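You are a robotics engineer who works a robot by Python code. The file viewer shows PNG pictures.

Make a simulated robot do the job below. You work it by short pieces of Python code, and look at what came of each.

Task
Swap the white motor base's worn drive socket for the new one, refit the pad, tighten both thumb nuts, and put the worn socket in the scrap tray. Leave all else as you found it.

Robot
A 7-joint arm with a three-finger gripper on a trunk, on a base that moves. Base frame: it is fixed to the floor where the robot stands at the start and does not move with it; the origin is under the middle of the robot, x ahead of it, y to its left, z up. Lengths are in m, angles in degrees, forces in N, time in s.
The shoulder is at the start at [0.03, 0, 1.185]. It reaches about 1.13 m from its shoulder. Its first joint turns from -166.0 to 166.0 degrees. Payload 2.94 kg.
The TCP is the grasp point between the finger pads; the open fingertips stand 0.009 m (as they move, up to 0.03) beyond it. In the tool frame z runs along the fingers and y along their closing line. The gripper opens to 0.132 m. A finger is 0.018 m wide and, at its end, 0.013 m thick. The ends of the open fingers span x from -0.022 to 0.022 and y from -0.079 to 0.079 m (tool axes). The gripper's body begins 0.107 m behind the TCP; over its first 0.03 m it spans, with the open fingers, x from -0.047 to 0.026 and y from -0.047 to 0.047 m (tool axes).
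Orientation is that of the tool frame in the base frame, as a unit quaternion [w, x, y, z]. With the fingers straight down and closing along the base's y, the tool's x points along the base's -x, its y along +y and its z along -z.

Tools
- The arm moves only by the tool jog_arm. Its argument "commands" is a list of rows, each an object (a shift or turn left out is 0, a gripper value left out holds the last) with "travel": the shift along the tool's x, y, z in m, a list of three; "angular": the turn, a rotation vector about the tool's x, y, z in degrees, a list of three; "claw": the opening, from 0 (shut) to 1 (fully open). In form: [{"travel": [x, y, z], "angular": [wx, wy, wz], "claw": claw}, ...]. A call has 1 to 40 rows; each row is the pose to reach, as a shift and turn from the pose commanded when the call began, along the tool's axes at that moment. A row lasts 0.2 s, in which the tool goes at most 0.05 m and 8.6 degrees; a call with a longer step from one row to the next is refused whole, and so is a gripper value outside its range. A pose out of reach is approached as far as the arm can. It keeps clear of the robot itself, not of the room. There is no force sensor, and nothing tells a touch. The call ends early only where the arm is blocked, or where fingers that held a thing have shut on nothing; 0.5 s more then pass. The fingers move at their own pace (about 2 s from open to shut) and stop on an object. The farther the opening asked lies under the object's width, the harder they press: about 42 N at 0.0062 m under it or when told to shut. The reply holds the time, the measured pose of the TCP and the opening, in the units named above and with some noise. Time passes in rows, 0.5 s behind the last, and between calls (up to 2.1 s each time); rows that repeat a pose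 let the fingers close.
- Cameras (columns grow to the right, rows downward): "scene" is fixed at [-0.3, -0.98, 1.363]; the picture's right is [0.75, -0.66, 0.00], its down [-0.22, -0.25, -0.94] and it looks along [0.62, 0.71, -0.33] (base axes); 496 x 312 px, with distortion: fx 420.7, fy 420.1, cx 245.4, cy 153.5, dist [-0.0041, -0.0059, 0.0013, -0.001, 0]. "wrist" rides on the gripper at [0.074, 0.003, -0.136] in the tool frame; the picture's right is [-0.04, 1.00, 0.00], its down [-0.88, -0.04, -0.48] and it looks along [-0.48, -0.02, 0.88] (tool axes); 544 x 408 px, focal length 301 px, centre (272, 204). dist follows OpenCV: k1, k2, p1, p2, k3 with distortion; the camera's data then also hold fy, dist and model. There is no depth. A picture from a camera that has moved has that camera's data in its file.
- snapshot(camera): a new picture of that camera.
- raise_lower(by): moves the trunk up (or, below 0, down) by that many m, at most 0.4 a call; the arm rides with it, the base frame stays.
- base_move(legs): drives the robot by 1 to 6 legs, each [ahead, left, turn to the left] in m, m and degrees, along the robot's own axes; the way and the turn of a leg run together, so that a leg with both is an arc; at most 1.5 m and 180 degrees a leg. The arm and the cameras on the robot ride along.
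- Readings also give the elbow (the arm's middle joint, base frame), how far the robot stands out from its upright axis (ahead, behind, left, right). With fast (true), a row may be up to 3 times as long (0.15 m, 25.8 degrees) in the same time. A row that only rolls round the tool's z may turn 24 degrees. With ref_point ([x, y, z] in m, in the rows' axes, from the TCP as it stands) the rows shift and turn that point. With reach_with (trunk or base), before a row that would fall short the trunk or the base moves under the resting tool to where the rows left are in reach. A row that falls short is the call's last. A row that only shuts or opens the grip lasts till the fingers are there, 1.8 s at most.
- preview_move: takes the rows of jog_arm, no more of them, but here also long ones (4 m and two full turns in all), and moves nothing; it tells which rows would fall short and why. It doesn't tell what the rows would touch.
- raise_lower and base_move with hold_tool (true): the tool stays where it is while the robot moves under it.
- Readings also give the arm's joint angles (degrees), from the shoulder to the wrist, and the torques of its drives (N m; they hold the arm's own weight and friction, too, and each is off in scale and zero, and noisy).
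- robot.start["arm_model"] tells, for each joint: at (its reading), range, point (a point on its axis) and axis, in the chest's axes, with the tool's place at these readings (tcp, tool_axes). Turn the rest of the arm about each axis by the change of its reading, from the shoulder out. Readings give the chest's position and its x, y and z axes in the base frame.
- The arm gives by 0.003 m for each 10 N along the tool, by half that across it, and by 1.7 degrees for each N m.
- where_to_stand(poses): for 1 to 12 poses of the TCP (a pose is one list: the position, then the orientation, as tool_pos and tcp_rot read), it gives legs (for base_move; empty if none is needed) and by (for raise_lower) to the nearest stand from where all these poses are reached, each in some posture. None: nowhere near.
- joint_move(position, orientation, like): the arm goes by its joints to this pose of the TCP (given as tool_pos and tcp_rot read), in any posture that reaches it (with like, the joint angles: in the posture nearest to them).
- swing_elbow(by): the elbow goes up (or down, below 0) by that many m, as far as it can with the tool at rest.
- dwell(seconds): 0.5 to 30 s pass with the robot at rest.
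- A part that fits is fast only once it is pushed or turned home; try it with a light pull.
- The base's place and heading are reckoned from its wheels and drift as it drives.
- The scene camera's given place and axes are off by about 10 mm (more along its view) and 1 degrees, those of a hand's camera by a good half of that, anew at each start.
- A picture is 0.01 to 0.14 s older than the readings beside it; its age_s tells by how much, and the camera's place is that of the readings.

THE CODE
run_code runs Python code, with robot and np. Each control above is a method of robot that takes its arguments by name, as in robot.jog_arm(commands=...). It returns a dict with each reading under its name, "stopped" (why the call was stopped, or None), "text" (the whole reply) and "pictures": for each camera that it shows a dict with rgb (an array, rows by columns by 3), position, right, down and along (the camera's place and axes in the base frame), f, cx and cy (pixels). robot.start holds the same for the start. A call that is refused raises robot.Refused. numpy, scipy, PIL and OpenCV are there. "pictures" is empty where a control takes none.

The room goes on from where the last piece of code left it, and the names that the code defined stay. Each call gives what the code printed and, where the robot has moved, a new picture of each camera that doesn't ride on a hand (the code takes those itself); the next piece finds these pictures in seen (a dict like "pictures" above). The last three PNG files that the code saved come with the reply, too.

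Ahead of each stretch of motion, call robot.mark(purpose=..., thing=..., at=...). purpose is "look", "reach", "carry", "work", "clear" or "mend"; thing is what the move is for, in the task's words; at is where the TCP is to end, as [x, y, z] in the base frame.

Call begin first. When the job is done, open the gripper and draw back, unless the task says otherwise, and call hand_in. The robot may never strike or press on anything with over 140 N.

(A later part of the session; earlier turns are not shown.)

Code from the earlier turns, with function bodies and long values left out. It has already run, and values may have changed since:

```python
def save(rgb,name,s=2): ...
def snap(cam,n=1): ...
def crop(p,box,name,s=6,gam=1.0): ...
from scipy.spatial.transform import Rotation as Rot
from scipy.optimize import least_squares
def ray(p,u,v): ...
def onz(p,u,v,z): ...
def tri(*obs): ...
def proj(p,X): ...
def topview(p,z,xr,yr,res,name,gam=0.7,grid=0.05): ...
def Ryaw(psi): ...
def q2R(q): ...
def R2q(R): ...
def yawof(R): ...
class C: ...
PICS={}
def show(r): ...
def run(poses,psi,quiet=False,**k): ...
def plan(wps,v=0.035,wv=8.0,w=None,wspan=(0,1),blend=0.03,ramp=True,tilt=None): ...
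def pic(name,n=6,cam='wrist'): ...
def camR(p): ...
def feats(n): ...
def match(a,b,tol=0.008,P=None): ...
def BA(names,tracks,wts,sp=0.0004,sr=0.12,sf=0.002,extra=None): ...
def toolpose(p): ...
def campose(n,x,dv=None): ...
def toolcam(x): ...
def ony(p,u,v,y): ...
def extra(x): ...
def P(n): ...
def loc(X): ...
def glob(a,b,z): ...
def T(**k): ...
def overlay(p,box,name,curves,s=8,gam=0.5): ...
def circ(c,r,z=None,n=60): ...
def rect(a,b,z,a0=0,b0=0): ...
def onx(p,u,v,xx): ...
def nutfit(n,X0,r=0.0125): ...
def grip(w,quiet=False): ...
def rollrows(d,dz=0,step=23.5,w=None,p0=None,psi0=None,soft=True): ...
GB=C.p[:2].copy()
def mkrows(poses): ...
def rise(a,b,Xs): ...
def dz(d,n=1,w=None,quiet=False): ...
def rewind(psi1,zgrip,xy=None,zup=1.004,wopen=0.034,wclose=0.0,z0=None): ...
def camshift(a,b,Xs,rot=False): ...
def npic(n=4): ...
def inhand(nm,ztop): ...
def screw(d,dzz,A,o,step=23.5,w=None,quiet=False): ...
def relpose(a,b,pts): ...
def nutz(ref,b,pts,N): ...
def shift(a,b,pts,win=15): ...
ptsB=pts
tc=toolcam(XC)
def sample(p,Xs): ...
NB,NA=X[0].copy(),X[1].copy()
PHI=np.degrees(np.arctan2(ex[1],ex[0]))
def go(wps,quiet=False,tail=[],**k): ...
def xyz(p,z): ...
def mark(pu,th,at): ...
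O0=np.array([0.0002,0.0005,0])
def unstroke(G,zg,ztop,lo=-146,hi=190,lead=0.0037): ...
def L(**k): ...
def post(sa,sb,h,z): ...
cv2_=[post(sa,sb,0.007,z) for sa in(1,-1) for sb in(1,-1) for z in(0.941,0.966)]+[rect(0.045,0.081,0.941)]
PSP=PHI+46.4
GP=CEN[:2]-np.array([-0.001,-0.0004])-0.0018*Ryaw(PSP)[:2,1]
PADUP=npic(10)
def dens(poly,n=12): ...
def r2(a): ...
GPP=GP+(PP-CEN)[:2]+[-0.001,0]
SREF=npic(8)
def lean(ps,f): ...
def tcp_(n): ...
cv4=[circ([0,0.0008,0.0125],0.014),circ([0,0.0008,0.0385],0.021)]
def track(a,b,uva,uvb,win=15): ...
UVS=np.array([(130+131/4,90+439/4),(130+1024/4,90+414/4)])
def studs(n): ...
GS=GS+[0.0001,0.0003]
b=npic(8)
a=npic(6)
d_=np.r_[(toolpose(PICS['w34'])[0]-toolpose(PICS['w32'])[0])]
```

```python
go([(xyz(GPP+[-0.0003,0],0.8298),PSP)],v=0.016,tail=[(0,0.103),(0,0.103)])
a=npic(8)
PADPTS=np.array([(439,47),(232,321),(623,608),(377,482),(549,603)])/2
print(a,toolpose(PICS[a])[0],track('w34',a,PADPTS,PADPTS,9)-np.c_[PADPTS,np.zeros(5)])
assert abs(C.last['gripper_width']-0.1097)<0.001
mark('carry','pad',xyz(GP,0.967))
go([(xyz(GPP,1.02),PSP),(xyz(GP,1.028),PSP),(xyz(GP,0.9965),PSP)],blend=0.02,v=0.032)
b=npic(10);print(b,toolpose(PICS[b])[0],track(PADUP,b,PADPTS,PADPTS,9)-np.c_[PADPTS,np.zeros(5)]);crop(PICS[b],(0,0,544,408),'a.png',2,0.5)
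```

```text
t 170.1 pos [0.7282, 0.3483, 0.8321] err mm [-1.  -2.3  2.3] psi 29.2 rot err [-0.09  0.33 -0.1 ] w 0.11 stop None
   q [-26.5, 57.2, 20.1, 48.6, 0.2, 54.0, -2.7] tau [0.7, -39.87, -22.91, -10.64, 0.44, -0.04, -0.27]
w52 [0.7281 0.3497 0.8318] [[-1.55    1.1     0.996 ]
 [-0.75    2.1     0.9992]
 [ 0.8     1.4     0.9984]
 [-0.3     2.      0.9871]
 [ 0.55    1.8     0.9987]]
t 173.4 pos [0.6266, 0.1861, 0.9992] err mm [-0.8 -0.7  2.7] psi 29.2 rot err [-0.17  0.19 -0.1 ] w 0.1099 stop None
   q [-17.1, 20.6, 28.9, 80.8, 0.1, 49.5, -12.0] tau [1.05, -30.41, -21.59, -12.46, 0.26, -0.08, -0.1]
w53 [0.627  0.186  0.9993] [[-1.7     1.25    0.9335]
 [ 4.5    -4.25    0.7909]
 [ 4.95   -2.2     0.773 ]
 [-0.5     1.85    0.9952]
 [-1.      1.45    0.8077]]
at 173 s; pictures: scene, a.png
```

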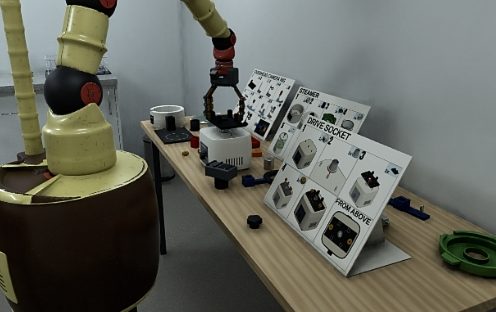

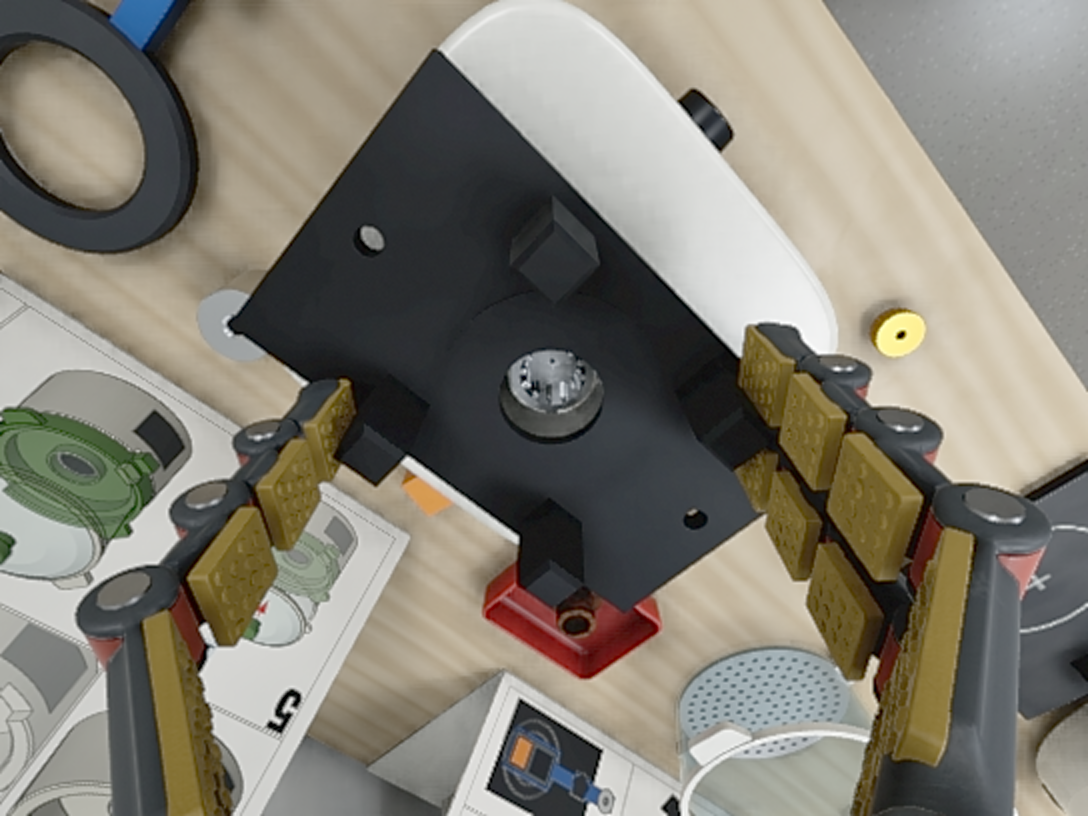

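```python
PADPTS=np.array([(439,47),(232,321),(623,608),(377,482),(549,603)])/2;zt_=[0.0263,0.0263,0.0263,-0.001,-0.004]
XT=np.array([onz(tc,*q,z) for q,z in zip(PADPTS,zt_)])
uv2=track('w34','w52',PADPTS,PADPTS,11)[:,:2]
def M4(x,X_): return X_@Rot.from_euler('z',x[3]).as_matrix().T+x[:3]
s=least_squares(lambda x:(proj(tc,M4(x,XT))-uv2).ravel(),np.zeros(4),x_scale=0.001);MX=s.x;print('pad shift in tool mm',MX[:3]*1000,np.degrees(MX[3]),np.round(s.fun,2))
def relpose2(a,b,pts,win=15,rs=0.002):
    p=P(a);Xs=np.array([onz(p,u/2,v/2,z) for u,v,z in pts]);uv=proj(p,Xs);pb=P(b);t=track(a,b,uv,proj(pb,Xs),win);uv2=t[:,:2]
    tp,Rt=toolpose(PICS[b])
    def mk(x):
        R=Rot.from_rotvec(x[3:]).as_matrix();q=dict(pb);q['position']=tp+R@(pb['position']-tp)+x[:3]
        for k in('right','down','along'): q[k]=R@pb[k]
        return q
    s=least_squares(lambda x:np.r_[(proj(mk(x),Xs)-uv2).ravel()/0.15,x[3:]/rs],np.zeros(6),x_scale=0.001,loss='cauchy')
    print('  ',a,b,'resid',np.round(proj(mk(s.x),Xs)-uv2,2).tolist(),np.round(t[:,2],2))
    return tp+s.x[:3],Rot.from_rotvec(s.x[3:]).as_matrix()@Rt,mk(s.x)
p33=[(909,342,0.8135),(127,52,0.81),(405,548,0.80),(501,683,0.80),(428,526,0.82),(661,640,0.824),(583,690,0.824),(701,91,0.85),(738,135,0.85),(60,474,0.86),(272,733,0.9),(1046,594,0.806)]
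p32=[(930,357,0.8135),(100,50,0.81),(398,570,0.80),(498,706,0.80),(666,662,0.824),(585,716,0.824),(712,93,0.85),(751,140,0.85),(25,502,0.86),(253,769,0.9),(1070,616,0.806)]
t32,R32=toolpose(PICS['w32']);t33,R33=toolpose(PICS['w33'])
t33b,R33b,_=relpose2('w32','w33',p32);print('w33 rel w32',(t33b-t32)*1000,yawof(R33b)-yawof(R32))
tb,Rb,_=relpose2('w33','w53',p33);print('w53 rel w33',(tb-t33)*1000,yawof(Rb)-yawof(R33))
HT=np.array([R32.T@(xyz(N,0.938)-t32) for N in (NA,NB)])
def holeerr(tb,Rb):
    now=M4(MX,HT)@Rb.T+tb; ref33=HT@R33.T+t33; drift=(HT@R33b.T+t33b)-(HT@R32.T+t32)
    return (now-ref33)*1000,(now-ref33+drift)*1000
print(holeerr(tb,Rb))
```

```text
pad shift in tool mm [-0.3272 -0.0478 -1.1186] -0.3316651164171952 [ 0.04 -0.03 -0.04  0.01  0.01 -0.12  0.05  0.12 -0.07 -0.02]
   w32 w33 resid [[-0.36, 0.02], [-0.03, 0.07], [0.15, -0.14], [0.19, -0.37], [0.08, 0.11], [0.39, 0.01], [-0.04, -0.01], [0.37, 0.0], [-0.39, -0.23], [-0.41, 1.43], [-0.03, 0.01]] [1.   1.   0.99 0.98 0.99 1.   1.   1.   0.97 0.99 1.  ]
w33 rel w32 [ 0.8262  0.0202 21.3954] 0.1509430457533263
   w33 w53 resid [[-0.11, 0.0], [-0.03, -0.01], [-0.08, 0.37], [0.12, 0.09], [0.91, 3.51], [-0.0, -0.18], [-0.05, -0.1], [-0.01, -0.04], [0.07, 0.17], [0.11, -0.09], [-0.14, 0.46], [0.3, -0.0]] [1.   1.   0.99 0.99 0.78 1.   1.   1.   1.   0.98 0.99 0.62]
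w53 rel w33 [ 0.486  -0.6549 11.1181] -0.05000859247365241
(array([[ 1.1017, -0.6474, 12.2589],
       [ 0.4828, -0.4576, 12.2109]]), array([[ 2.0606, -0.6963, 33.7078],
       [ 1.1099, -0.4041, 33.5517]]))
at 173 s; pictures: none, as the robot has not moved
```

```python
GP2=GP+[-0.0016,0.0005];PS2=PSP-0.43
run([(xyz(GP2,z),Ryaw(PS2),None) for z in (0.995,0.990,0.9855)],PS2)
b=npic(10);print(b,toolpose(PICS[b])[0])
tb,Rb,_=relpose2('w33',b,p33);print('rel w33',(tb-t33)*1000,yawof(Rb)-yawof(R33));print(holeerr(tb,Rb))
crop(PICS[b],(160,90,380,290),'a.png',5,0.5);crop(PICS['w33'],(160,90,380,290),'b.png',5,0.5)
```

```text
t 174.7 pos [0.6246, 0.1856, 0.9881] err mm [-1.2 -1.7  2.6] psi 28.7 rot err [0.08 0.14 0.33] w 0.1099 stop None
   q [-17.3, 21.2, 29.5, 80.9, 0.1, 48.3, -11.9] tau [0.08, -30.23, -21.76, -11.39, 0.09, -0.16, -0.06]
w54 [0.6251 0.1863 0.9876]
   w33 w54 resid [[0.11, -0.01], [0.01, 0.07], [-0.1, 0.12], [0.02, 0.03], [-0.08, -0.54], [0.07, 0.04], [0.01, -0.02], [0.03, -0.02], [-0.03, 0.02], [-0.52, -0.31], [0.04, -0.06], [-0.05, -0.01]] [1.   1.   0.99 0.99 0.98 1.   1.   1.   1.   0.98 1.   1.  ]
rel w33 [-1.4406  0.184  -0.7058] -0.0808119952945674
(array([[-0.847 ,  0.227 ,  0.3733],
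       [-1.398 ,  0.3963,  0.4521]]), array([[ 0.1119,  0.1782, 21.8221],
       [-0.771 ,  0.4498, 21.7929]]))
at 175 s; pictures: scene, a.png, b.png
```

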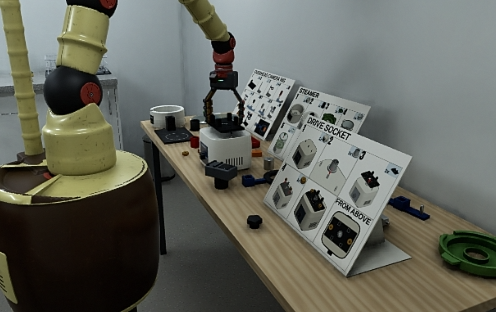

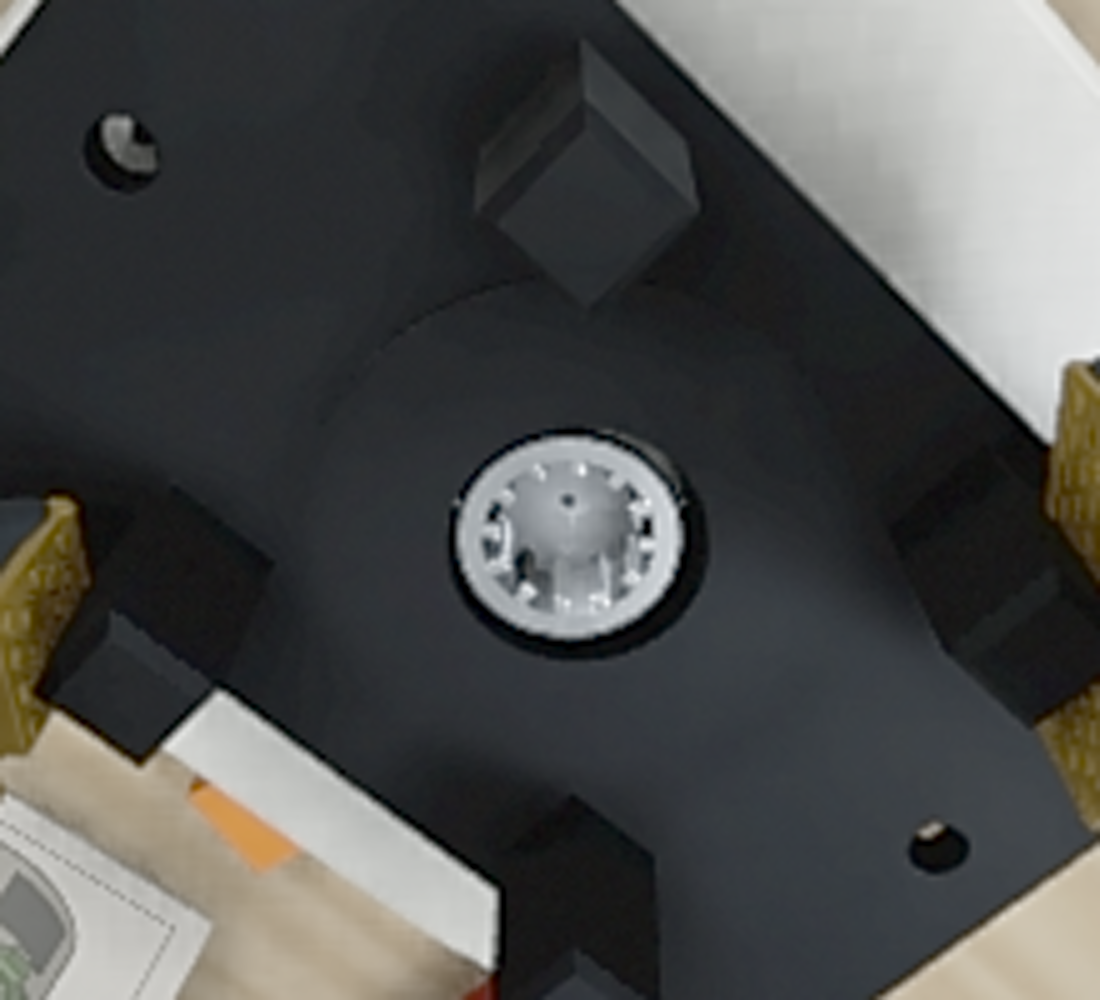

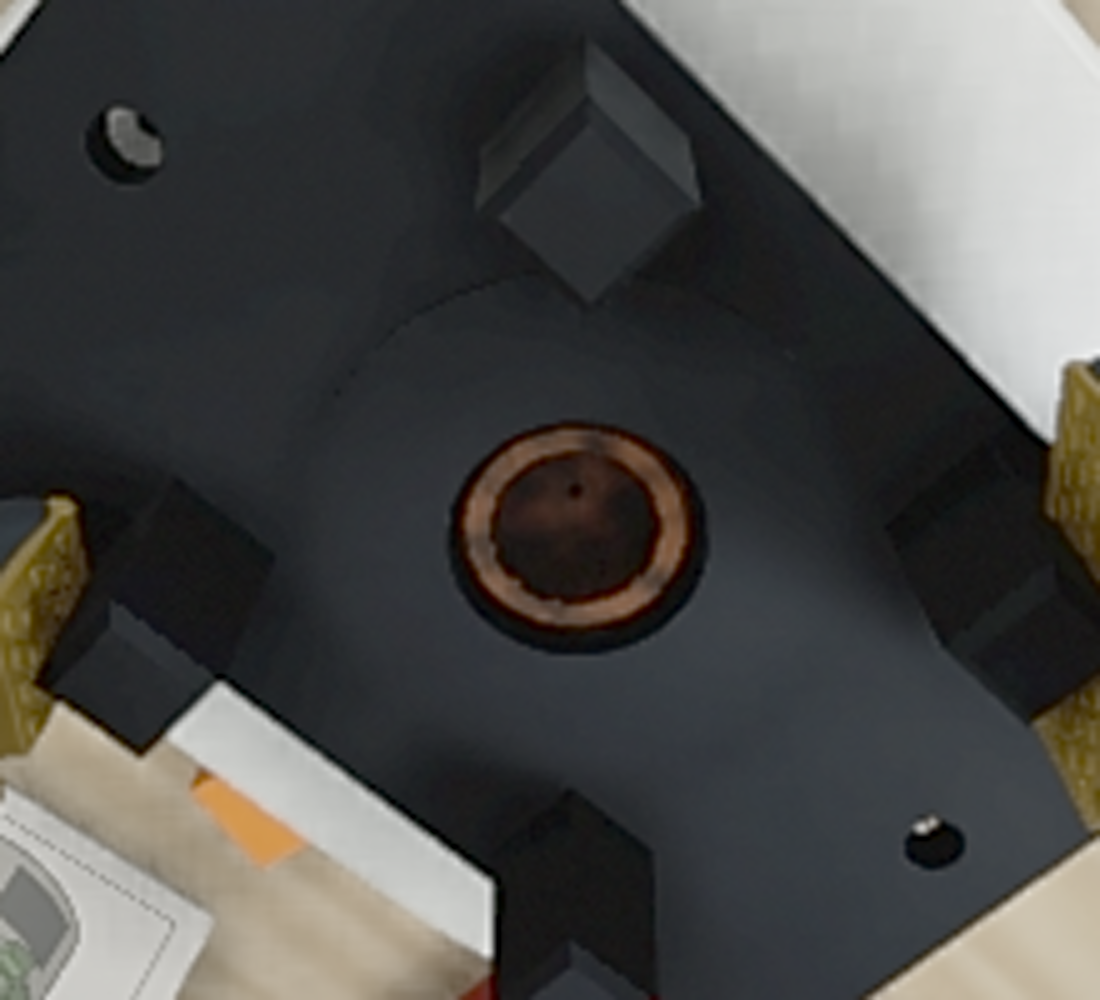

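```python
GP2=GP2+[0.0005,-0.0005];PS2-=0.25
run([(xyz(GP2,z),Ryaw(PS2),None) for z in (0.9845,0.982,0.979,0.976,0.974)],PS2)
b=npic(6);tp=toolpose(PICS[b])[0];print(b,tp);crop(PICS[b],(160,90,380,290),'a.png',5,0.5)
if tp[2]-C.p[2]<0.0035:
    run([(xyz(GP2,z),Ryaw(PS2),None) for z in (0.971,0.967,0.964,0.961,0.9595)],PS2)
    b=npic(8);tp=toolpose(PICS[b])[0];print(b,tp);crop(PICS[b],(160,90,380,290),'b.png',5,0.5);crop(PICS['w32'],(160,90,380,290),'c.png',5,0.5)
    tb,Rb,_=relpose2('w32',b,p32);print('rel w32',(tb-t32)*1000,yawof(Rb)-yawof(R32),((M4(MX,HT)@Rb.T+tb)-(HT@R32.T+t32))*1000)
```

```text
t 176.1 pos [0.6265, 0.1846, 0.9753] err mm [ 0.2 -2.2  1.3] psi 28.5 rot err [-0.03  0.11  0.11] w 0.1099 stop None
   q [-17.2, 22.0, 29.9, 80.7, 0.0, 47.3, -11.4] tau [-0.01, -31.02, -21.83, -11.35, 0.19, -0.21, -0.09]
w55 [0.6267 0.1857 0.9754]
t 177.2 pos [0.6258, 0.1861, 0.9667] err mm [-0.5 -0.7  7.2] psi 28.5 rot err [0.08 0.14 0.11] w 0.1099 stop None
   q [-17.2, 22.8, 30.2, 80.4, 0.2, 46.4, -11.6] tau [-0.3, -24.07, -15.58, -7.87, -0.66, -0.44, 0.5]
w56 [0.6264 0.1866 0.9668]
   w32 w56 resid [[-0.05, 0.07], [-0.01, 0.03], [-0.02, -0.29], [0.01, -0.27], [0.03, 0.03], [0.16, -0.01], [0.01, 0.03], [-0.01, -0.1], [-0.02, -0.01], [-0.01, 0.03], [-0.0, 0.03]] [1.   1.   0.99 0.99 0.99 1.   1.   1.   0.99 1.   1.  ]
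rel w32 [ 0.3084 -0.0086 -0.8095] -0.37205490369686345 [[0.5594 0.1297 0.2993]
 [0.6479 0.1022 0.3195]]
at 177 s; pictures: scene, a.png, b.png, c.png
```

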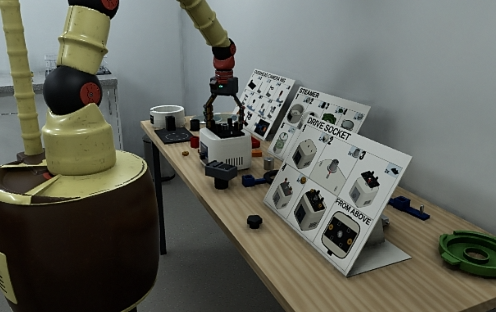

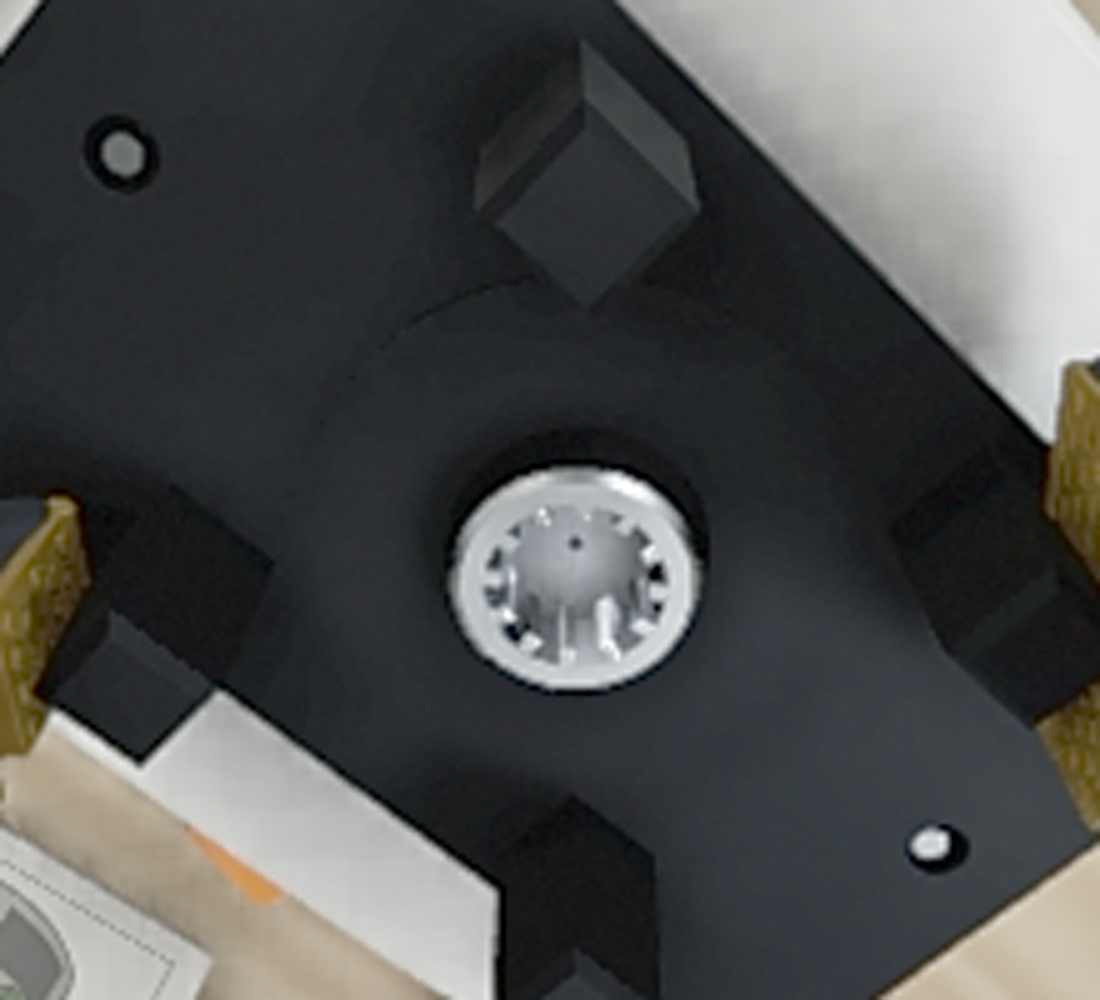

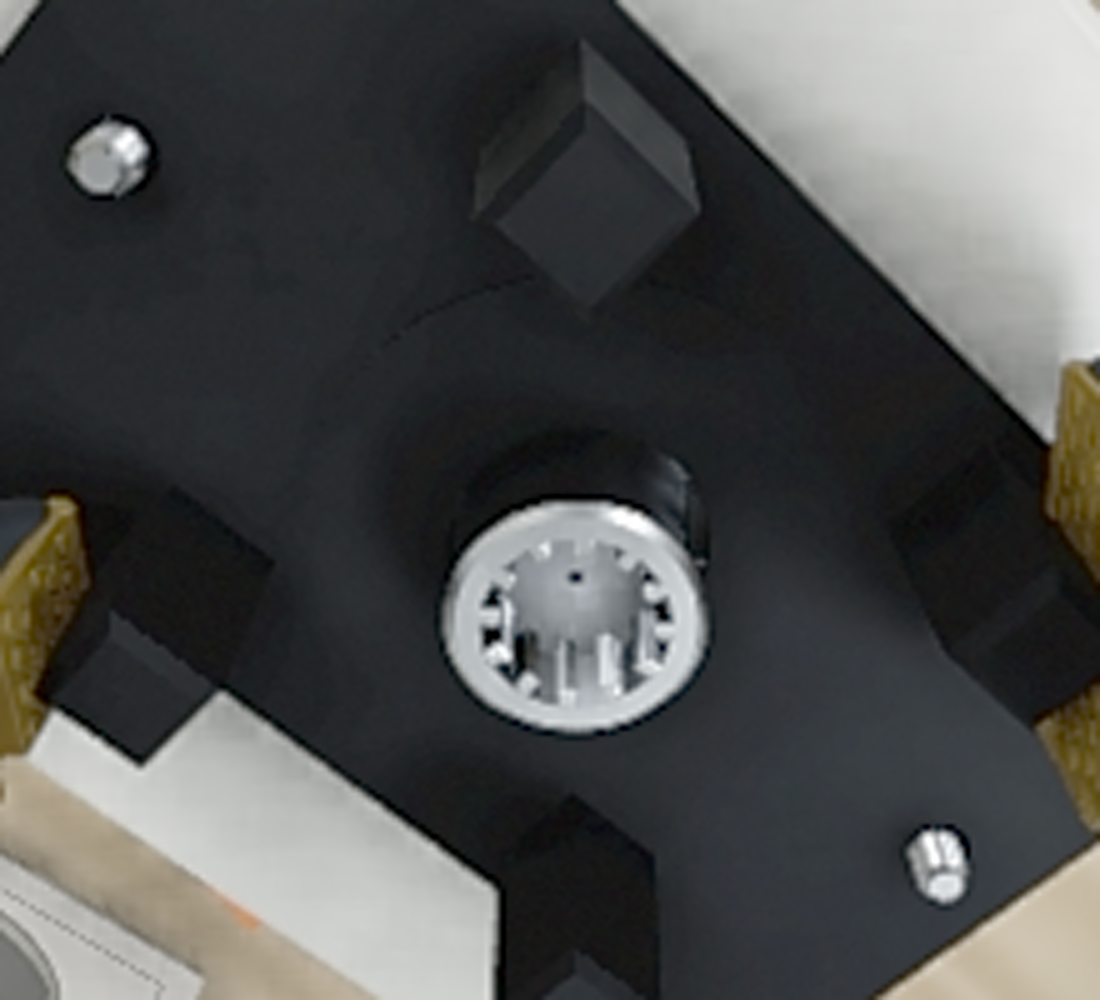

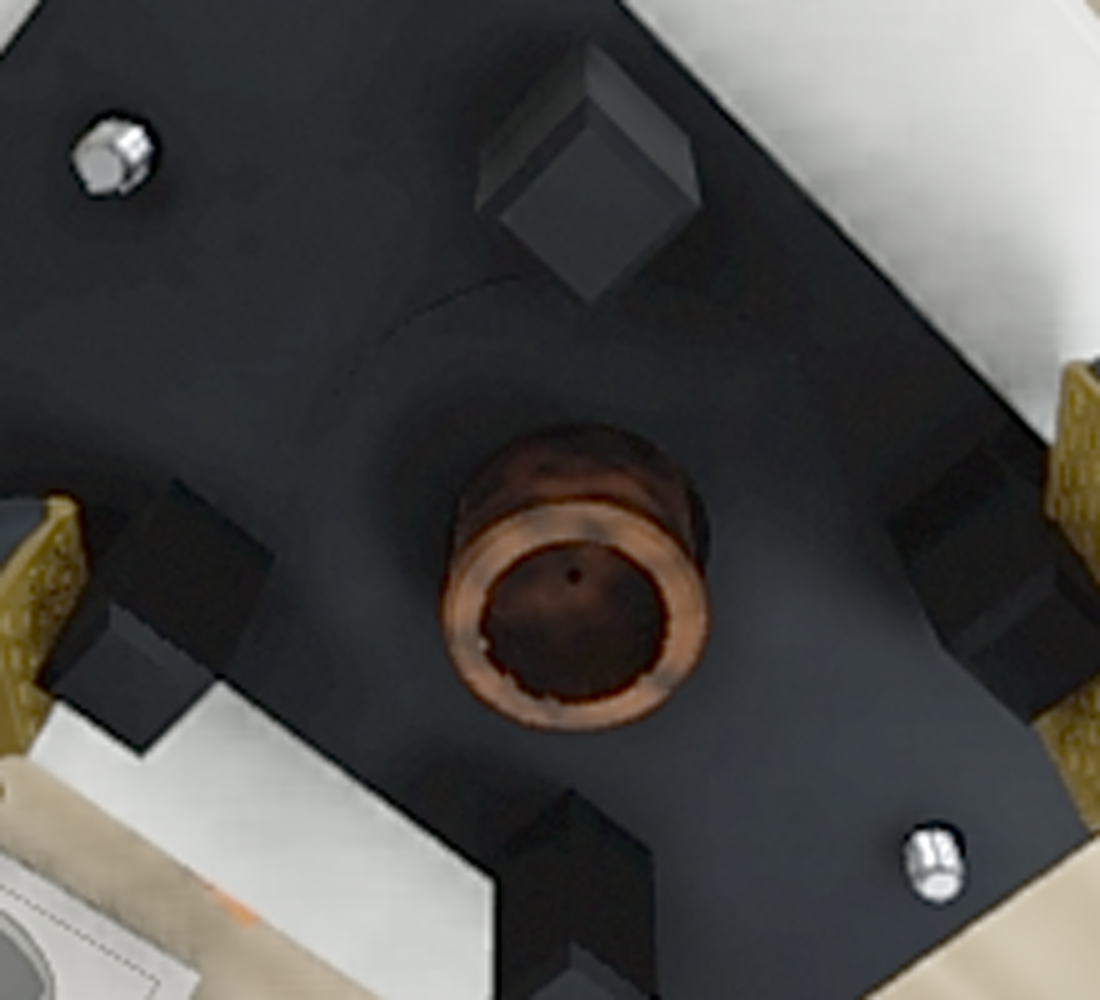

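```python
mark('clear','pad',xyz(GP2,1.02))
run([(xyz(GP2,0.964),C.R.copy(),0.125)]*3,C.psi,True)
NBt=xyz(onz(P('w34'),785/2,126/2,0.8135),0.8135);print(NBt)
mark('reach','thumb nut',xyz(NBt,0.834))
g=NBt[:2]-[-0.0005,-0.001]
go([(xyz(GP2,1.03),PS2+3),(xyz(g,1.02),95),(xyz(g,0.92),120),(xyz(g,0.862),120)],blend=0.03,wv=8.4,w=0.038,wspan=(0.2,1))
a=npic(6);uv,o=inhand(a,0.8135);print(a,uv,o,toolpose(PICS[a])[0]);crop(PICS[a],(0,0,544,408),'a.png',2,0.6)
```

```text
[0.6389 0.3664 0.8135]
t 181.6 pos [0.6382, 0.3673, 0.8637] err mm [-1.2 -0.1  1.7] psi 120 rot err [ 0.06  0.1  -0.16] w 0.0381 stop None
   q [-31.0, 42.1, 27.2, 64.0, 0.1, 46.3, -89.0] tau [0.8, -36.12, -22.0, -10.94, 0.01, -0.25, -0.08]
w57 [271.6195 178.855 ] [ 0.0007 -0.0003  0.0503] [0.6385 0.3673 0.8638]
at 182 s; pictures: scene, a.png
```

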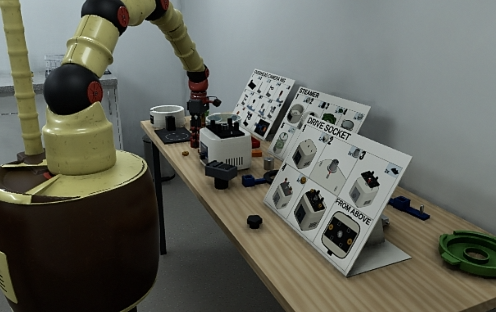

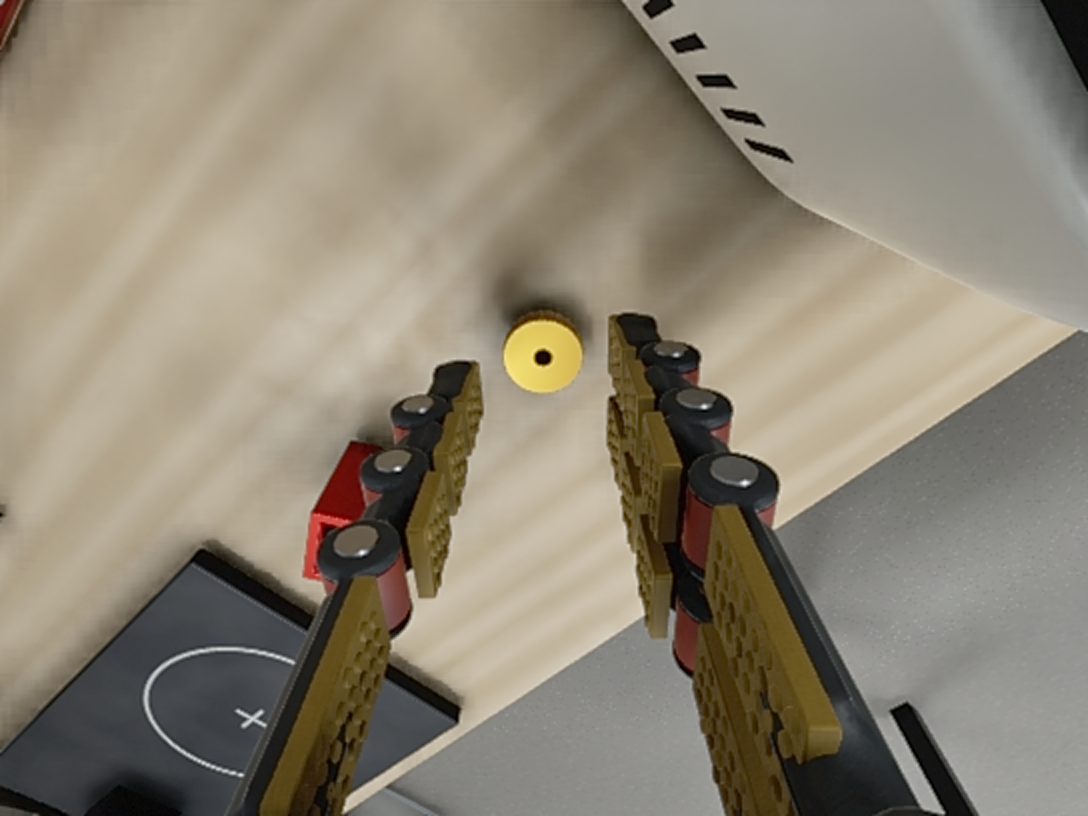

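```python
g=C.p[:2]+(C.R@np.r_[o[:2]-O0[:2],0])[:2]
go([(xyz(g,0.8322),120)],v=0.016,tail=[(0,0.0)])
a=npic(6);uv,o=inhand(a,0.8135);print(a,uv,o,toolpose(PICS[a])[0]);oB=o.copy()
assert abs(C.last['gripper_width']-0.0255)<0.001
mark('carry','thumb nut',xyz(NB,0.982))
g2=GB-(Ryaw(190)@np.r_[o[:2],0])[:2]
go([(xyz(g,1.02),150),(xyz(g2,1.025),186),(xyz(g2,0.9905),190)],blend=0.025,wv=8.4)
b=npic(8);tp=toolpose(PICS[b])[0];uv=nutfit(b,tp-[0,0,0.0205]);print(b,tp,uv)
tb,Rb,q=relpose2('w14',b,ptsB,11)
t14,R14=toolpose(PICS['w14'])
AXB=onz(P('w14'),*nutfit('w14',xyz(NB,0.96)),0.9606); now=onz(q,*uv,tb[2]-oB[2]);print(AXB,now,(now-AXB)*1000)
crop(PICS[b],(0,0,544,408),'a.png',2,0.6)
```

```text
t 183.7 pos [0.64, 0.3656, 0.8337] err mm [-0.3 -1.7  1.5] psi 120 rot err [-0.04  0.16 -0.16] w 0.0252 stop None
   q [-30.9, 44.8, 27.6, 62.7, 0.1, 44.6, -89.1] tau [0.9, -37.08, -21.76, -9.89, 0.09, -0.06, -0.06]
w58 [273.2774 200.3841] [0.0003 0.0008 0.0202] [0.64   0.3664 0.8337]
t 186.6 pos [0.6449, 0.2506, 0.9917] err mm [-0.4 -1.4  1.2] psi 190 rot err [-0.1  -0.12 -0.24] w 0.0252 stop None
   q [-22.1, 26.4, 26.8, 74.5, -0.1, 51.8, -167.6] tau [0.62, -32.17, -21.62, -11.51, 0.19, -0.26, -0.03]
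w59 [0.6444 0.25   0.992 ] [273.3326 200.2941]
   w14 w59 resid [[0.43, -0.89], [0.63, 1.86], [-0.04, 0.07], [-0.54, -0.04], [-0.11, -0.02], [0.15, 0.06], [-0.04, -0.03], [0.08, 0.0], [-1.65, -0.16], [-0.02, 0.06]] [0.99 0.5  1.   1.   1.   1.   1.   1.   0.98 0.99]
[0.6452 0.251  0.9606] [0.6451 0.2495 0.9719] [-0.1671 -1.5168 11.3129]
at 187 s; pictures: scene, a.png
```

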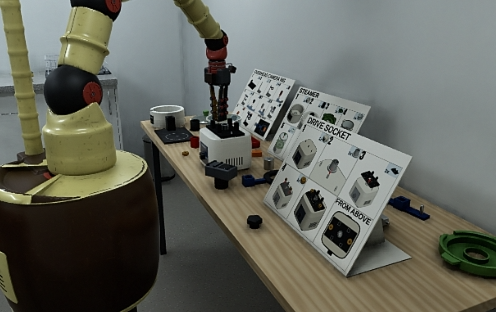

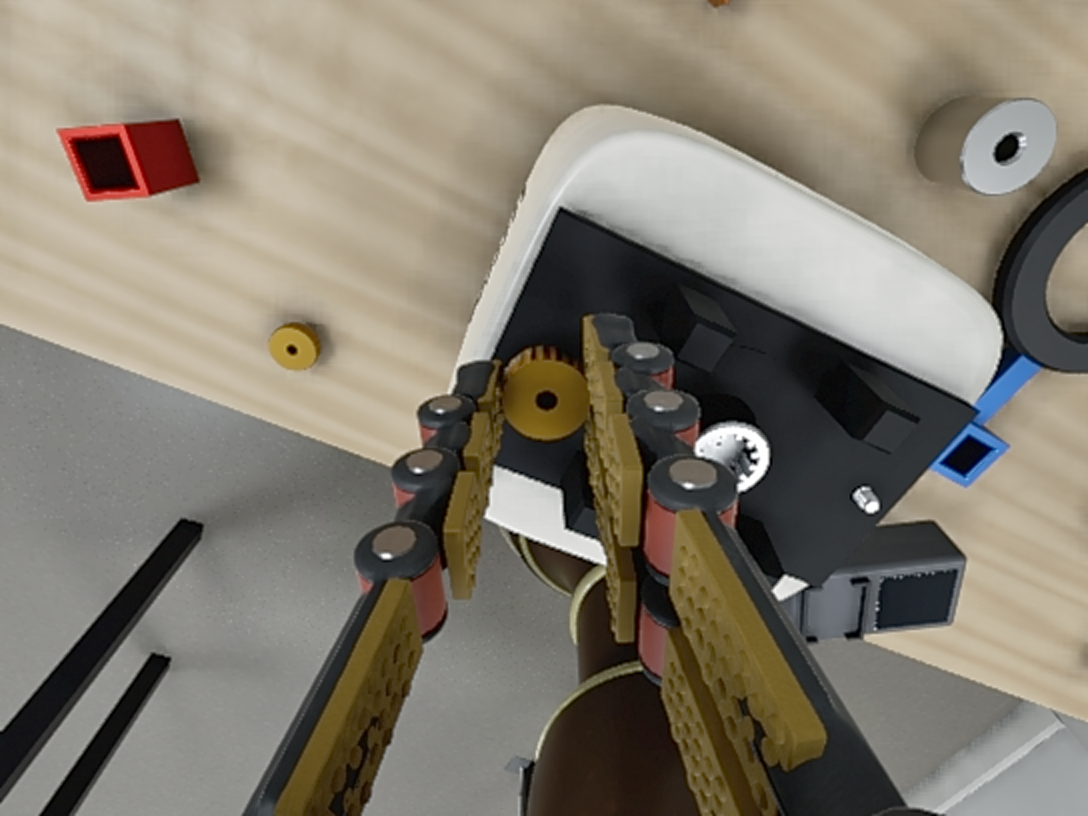

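```python
ptsB2=[p for i,p in enumerate(ptsB) if i not in(1,8)]+[(965,639,0.87)]
def nutpos(b,ref,pts,AX,oz):
    tp=toolpose(PICS[b])[0];uv=nutfit(b,tp-[0,0,oz]);tb,Rb,q=relpose2(ref,b,pts,11);now=onz(q,*uv,tb[2]-oz)
    print(b,'uv',uv,'nut',now,'off axis mm',(now-AX)[:2]*1000,'lag',(tp[2]-C.p[2])*1000);return now
g2=g2+[0.0001,0.0012]
run([(xyz(g2,z),C.R.copy(),None) for z in (0.9885,0.9865)],190)
now=nutpos(npic(6),'w14',ptsB2,AXB,oB[2])
d_=(AXB-now)[:2]
if np.linalg.norm(d_)>0.0003: g2=g2+0.7*d_
run([(xyz(g2,z),C.R.copy(),None) for z in (0.9845,0.982,0.9795,0.9778)],190)
now=nutpos(npic(6),'w14',ptsB2,AXB,oB[2])
```

```text
t 187.3 pos [0.644, 0.2519, 0.9877] err mm [-1.4 -1.3  1.2] psi 190 rot err [-0.12  0.1   0.21] w 0.0252 stop None
   q [-22.2, 26.8, 26.9, 74.4, -0.1, 51.7, -167.9] tau [-0.28, -33.71, -22.72, -11.48, -0.01, -0.32, -0.12]
   w14 w60 resid [[0.46, -0.72], [0.09, -0.02], [-0.51, 0.02], [-0.05, 0.01], [-0.04, -0.01], [0.18, -0.05], [0.47, 0.04], [-0.24, -0.0], [-0.01, 0.19]] [0.99 1.   1.   1.   1.   1.   1.   0.99 1.  ]
w60 uv [273.3178 200.2808] nut [0.6444 0.2508 0.9682] off axis mm [-0.8108 -0.2435] lag 1.5660745627311679
t 188.3 pos [0.6446, 0.2526, 0.9818] err mm [-1.4 -0.8  4. ] psi 190 rot err [0.   0.   0.21] w 0.0252 stop None
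   q [-22.2, 27.4, 27.1, 74.1, 0.0, 51.1, -168.0] tau [0.78, -30.39, -21.31, -11.67, 0.09, -0.53, -0.09]
   w14 w61 resid [[1.04, -0.4], [0.15, -0.09], [-0.04, 0.0], [-0.31, 0.1], [-0.02, 0.02], [0.03, -0.14], [0.02, 0.0], [0.04, 0.15], [-0.24, 0.4]] [0.99 1.   1.   1.   1.   1.   1.   0.99 1.  ]
w61 uv [273.3005 200.1938] nut [0.6454 0.2508 0.961 ] off axis mm [ 0.1697 -0.2817] lag 3.794427399934741
at 188 s; pictures: scene
```

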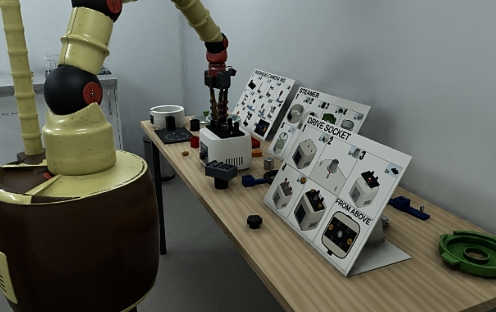

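```python
mark('work','thumb nut',xyz(NB,0.977))
GB2=GB+[0.0004,0.0008]
screw(-336,-0.0008,GB2,oB)
pts13=[(631,239,0.941),(531,573,0.969),(972,348,0.84),(809,114,0.82),(780,47,0.80),(218,18,0.80),(889,569,0.941),(889,677,0.80),(17,370,0),(861,589,0.828)]
AX13=onz(P('w13'),*nutfit('w13',xyz(NB,0.96)),0.9596)
b=npic(6);now=nutpos(b,'w13',pts13,AX13,oB[2]);crop(PICS[b],(180,100,370,300),'a.png',4,0.45)
```

```text
t 191.9 pos [0.6448, 0.2517, 0.9793] err mm [-0.6 -0.9  2.3] psi -146 rot err [-0.04 -0.25 -0.06] w 0.0252 stop None
   q [-22.2, 27.2, 27.2, 74.4, 0.0, 50.7, 168.2] tau [0.04, -30.9, -20.64, -10.01, 0.07, -0.08, -0.09]
   w13 w62 resid [[1.96, 0.6], [1.23, -0.06], [-0.13, -0.06], [-0.06, -0.03], [0.1, -0.17], [-0.02, 0.09], [0.3, 0.49], [-0.23, 0.03], [0.02, -0.01], [-0.0, 0.29]] [1.   1.   1.   1.   0.99 0.99 1.   0.99 1.   0.99]
w62 uv [273.2974 200.12  ] nut [0.6454 0.2518 0.961 ] off axis mm [0.2187 0.4804] lag 2.7809150587295717
at 192 s; pictures: scene, a.png
```

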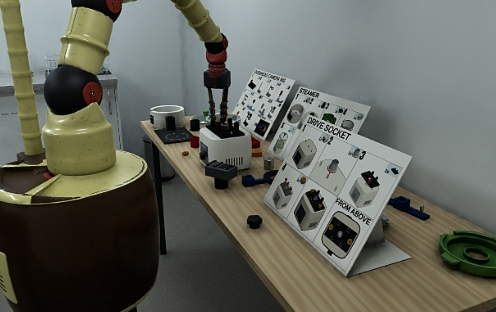

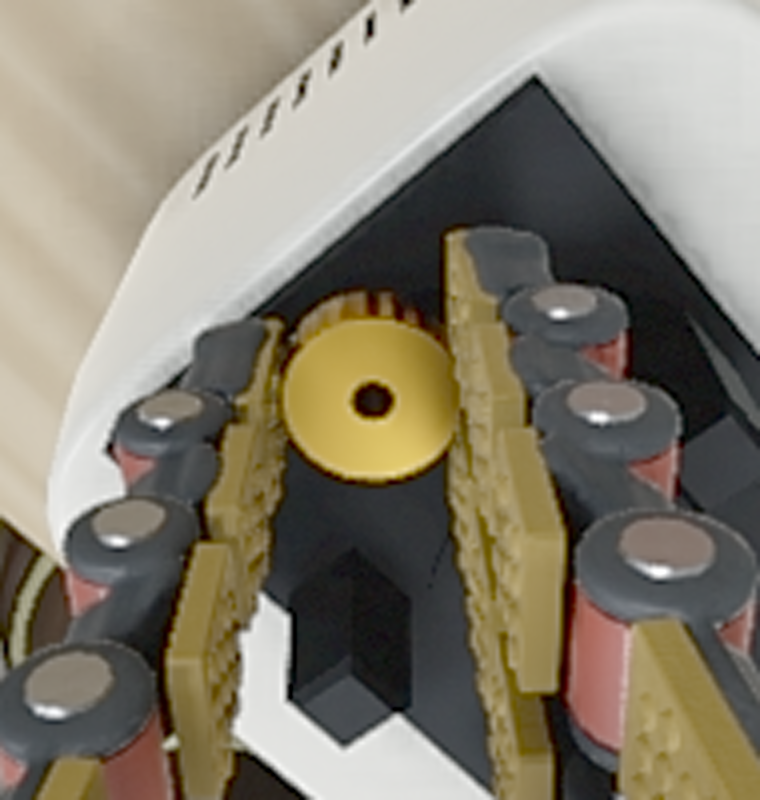

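```python
def nutz2(b,ref,pts,AX):
    tp=toolpose(PICS[b])[0];uv=nutfit(b,tp-[0,0,0.0205]);tb,Rb,q=relpose2(ref,b,pts,11);o,d=ray(q,*uv);h=np.array([d[0],d[1],0]);h/=np.linalg.norm(h);t=((AX-o)@h)/(d@h)
    X_=o+t*d;print(b,'uv',uv,'nut',X_,'tool z',tb[2],tp[2]);return X_[2]
ptsB3=ptsB2[2:]+[(567,214,0.941)]
z61=nutz2('w61','w14',ptsB3,AXB);nutz2('w7','w14',ptsB3,AXB)
rewind(190,0.9788,xy=GB2-(Ryaw(190)@O0)[:2],z0=0.9785,zup=1.003)
b=npic(6);z=nutz2(b,'w14',ptsB3,AXB);crop(PICS[b],(180,100,370,300),'a.png',4,0.45)
```

```text
w14 w61 resid [[-0.02, -0.05], [-0.06, 0.11], [0.19, 0.03], [-0.02, -0.15], [-0.02, 0.01], [0.05, -0.02], [-0.21, 0.17], [1.46, -0.41]] [1.   1.   1.   1.   1.   0.99 1.   0.99]
w61 uv [273.3005 200.1938] nut [0.6452 0.251  0.9609] tool z 0.9813658541942283 0.9815944273999347
   w14 w7 resid [[0.42, -0.49], [-0.02, -0.0], [0.06, 0.04], [-0.08, -0.05], [0.07, 0.08], [-0.12, -0.03], [-0.01, 0.05], [-0.01, -0.0]] [1.   1.   1.   1.   1.   0.99 1.   1.  ]
w7 uv [272.4929 200.0163] nut [0.6452 0.251  0.9576] tool z 0.9781478059444777 0.9783565546424982
t 197.8 pos [0.6452, 0.2516, 0.979] err mm [-0.7 -1.   0.2] psi 190 rot err [0.09 0.24 0.1 ] w 0.0252 stop None
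   q [-22.1, 27.3, 27.2, 74.2, 0.2, 51.0, -168.2] tau [1.06, -31.84, -22.17, -11.57, -0.03, -0.1, -0.13]
   w14 w63 resid [[-0.06, 0.4], [-0.04, 0.02], [0.02, 0.07], [-0.44, -0.19], [0.02, -0.02], [0.26, -0.04], [0.01, 0.03], [1.78, -0.09]] [1.   1.   1.   1.   1.   0.99 1.   0.99]
w63 uv [273.0879 200.2952] nut [0.6452 0.2513 0.9596] tool z 0.9799603291341642 0.9796729879036699
at 198 s; pictures: scene, a.png
```

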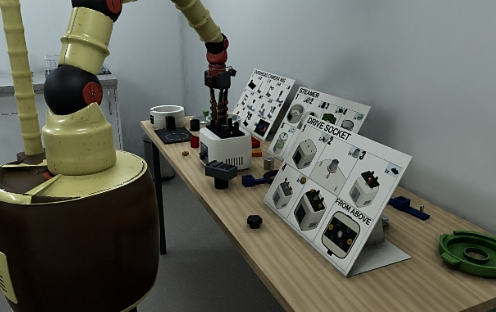

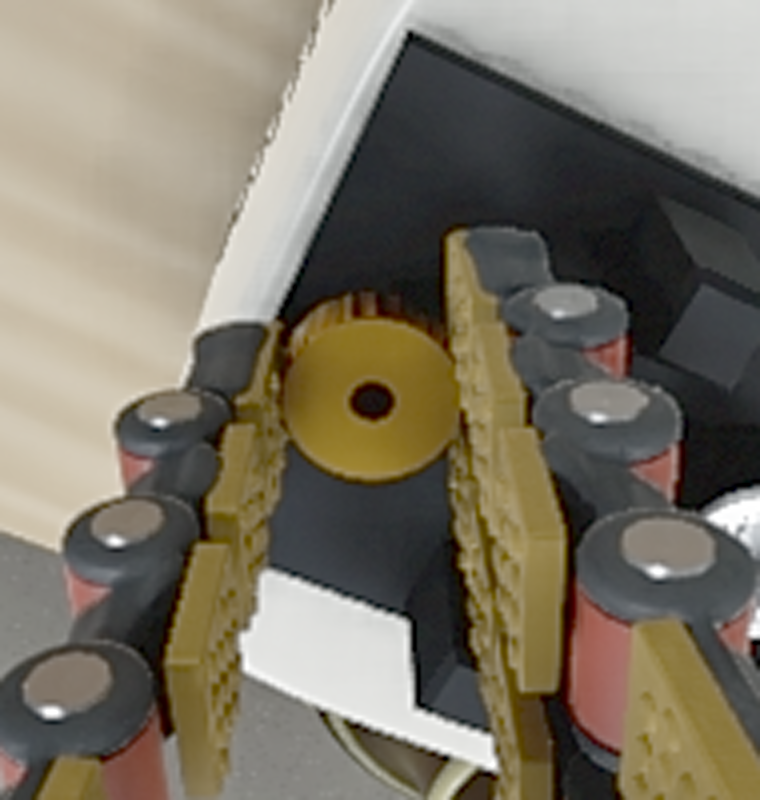

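```python
GB2=GB+[0.0002,0.0006]
screw(-336,-0.0012,GB2,O0)
rewind(190,0.9778,xy=GB2-(Ryaw(190)@O0)[:2],zup=1.003);b=npic(4);z=nutz2(b,'w14',ptsB3,AXB)
assert z>0.958
screw(-336,-0.0012,GB2,O0)
rewind(190,0.9768,xy=GB2-(Ryaw(190)@O0)[:2],zup=1.003);b=npic(4);z=nutz2(b,'w14',ptsB3,AXB)
crop(PICS[b],(180,100,370,300),'a.png',4,0.45)
```

```text
t 201.5 pos [0.6454, 0.2513, 0.9793] err mm [-0.1 -0.9  1.7] psi -146 rot err [ 0.11  0.03 -0.17] w 0.0252 stop None
   q [-22.1, 27.3, 27.2, 74.3, 0.2, 50.8, 168.0] tau [2.12, -31.43, -20.81, -10.05, -0.33, -0.07, -0.16]
t 207.7 pos [0.6453, 0.2508, 0.9796] err mm [-0.4 -1.6  1.8] psi 190 rot err [ 0.09  0.24 -0.02] w 0.0254 stop None
   q [-22.0, 27.4, 27.3, 74.1, 0.3, 51.0, -168.1] tau [0.79, -31.5, -22.03, -11.75, -0.24, -0.21, -0.16]
   w14 w64 resid [[-0.01, 0.1], [0.02, -0.02], [-0.08, 0.04], [0.21, -0.01], [-0.05, -0.01], [0.02, -0.04], [0.01, 0.01], [2.0, -0.05]] [1.   1.   1.   1.   1.   0.99 1.   0.99]
w64 uv [272.2318 199.3715] nut [0.6452 0.2514 0.9588] tool z 0.9794024009093624 0.9793883928415372
t 211.4 pos [0.6443, 0.2506, 0.9791] err mm [-1.2 -1.6  2.5] psi -146 rot err [ 0.08  0.14 -0.28] w 0.0254 stop None
   q [-22.1, 27.5, 27.3, 74.1, 0.1, 50.9, 168.3] tau [1.46, -29.92, -20.1, -11.36, -0.13, -0.55, -0.12]
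t 217.7 pos [0.6452, 0.2506, 0.9778] err mm [-0.5 -1.8  1. ] psi 190 rot err [-0.02  0.23  0.21] w 0.0254 stop None
   q [-22.1, 27.5, 27.3, 74.2, 0.1, 50.9, -168.1] tau [0.56, -31.74, -22.82, -11.04, -0.03, -0.15, -0.1]
   w14 w65 resid [[0.07, -0.07], [-0.03, 0.18], [0.04, 0.05], [0.01, -0.02], [-0.02, -0.01], [-0.33, 0.08], [-0.27, 0.0], [1.46, -0.08]] [1.   1.   1.   1.   1.   1.   1.   0.99]
w65 uv [273.2022 199.9872] nut [0.6452 0.251  0.958 ] tool z 0.9778311717207542 0.9776242966694033
at 218 s; pictures: scene, a.png
```

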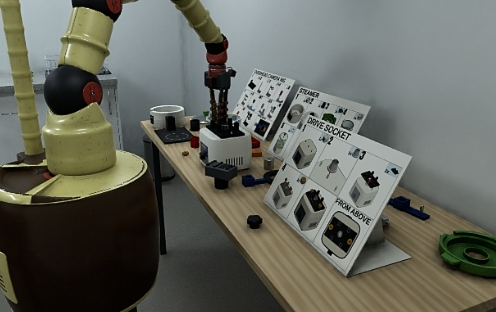

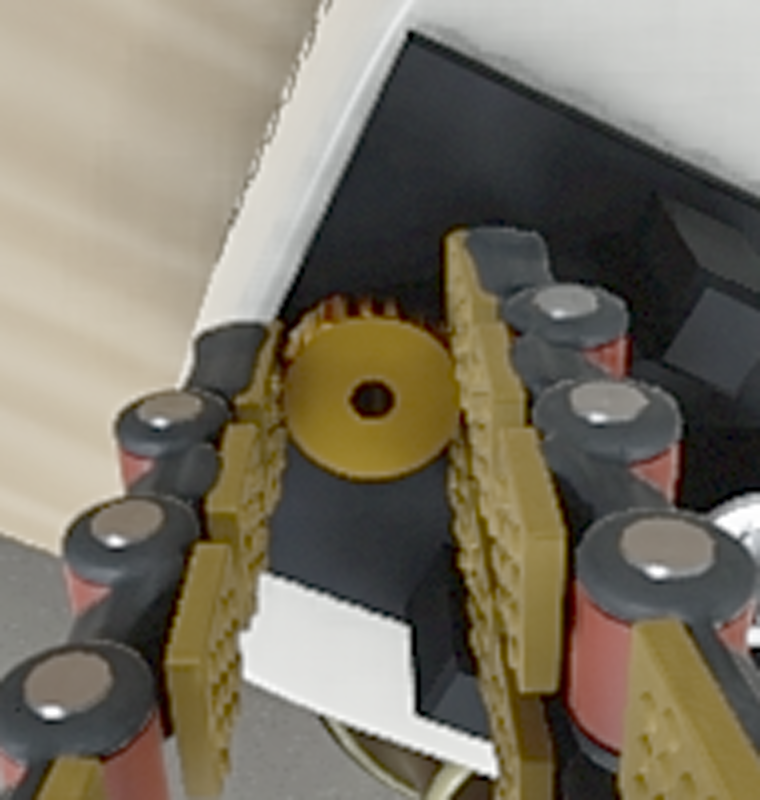

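```python
def tau7(): return C.last['joint torques'][6]+0.11
screw(-280,-0.001,GB2,O0)
if tau7()<0.2: screw(-56,-0.0002,GB2,O0,step=19)
b=npic(4);crop(PICS[b],(180,100,370,300),'a.png',4,0.45);print(tau7())
```

```text
t 220.7 pos [0.6437, 0.2492, 0.9774] err mm [-1.8 -2.5  1.6] psi -90 rot err [ 0.16  0.   -0.  ] w 0.0253 stop None
   q [-22.0, 27.4, 27.3, 74.4, 0.3, 50.5, 111.8] tau [0.6, -31.95, -22.41, -12.32, -0.22, -0.36, -0.27]
t 221.9 pos [0.6453, 0.2504, 0.9771] err mm [-0.2 -1.8  1.5] psi -146 rot err [ 0.    0.   -0.03] w 0.0253 stop None
   q [-22.1, 27.5, 27.3, 74.4, 0.1, 50.5, 168.1] tau [-0.19, -32.42, -23.08, -12.54, 0.0, -0.72, -0.24]
-0.13
at 222 s; pictures: scene, a.png
```

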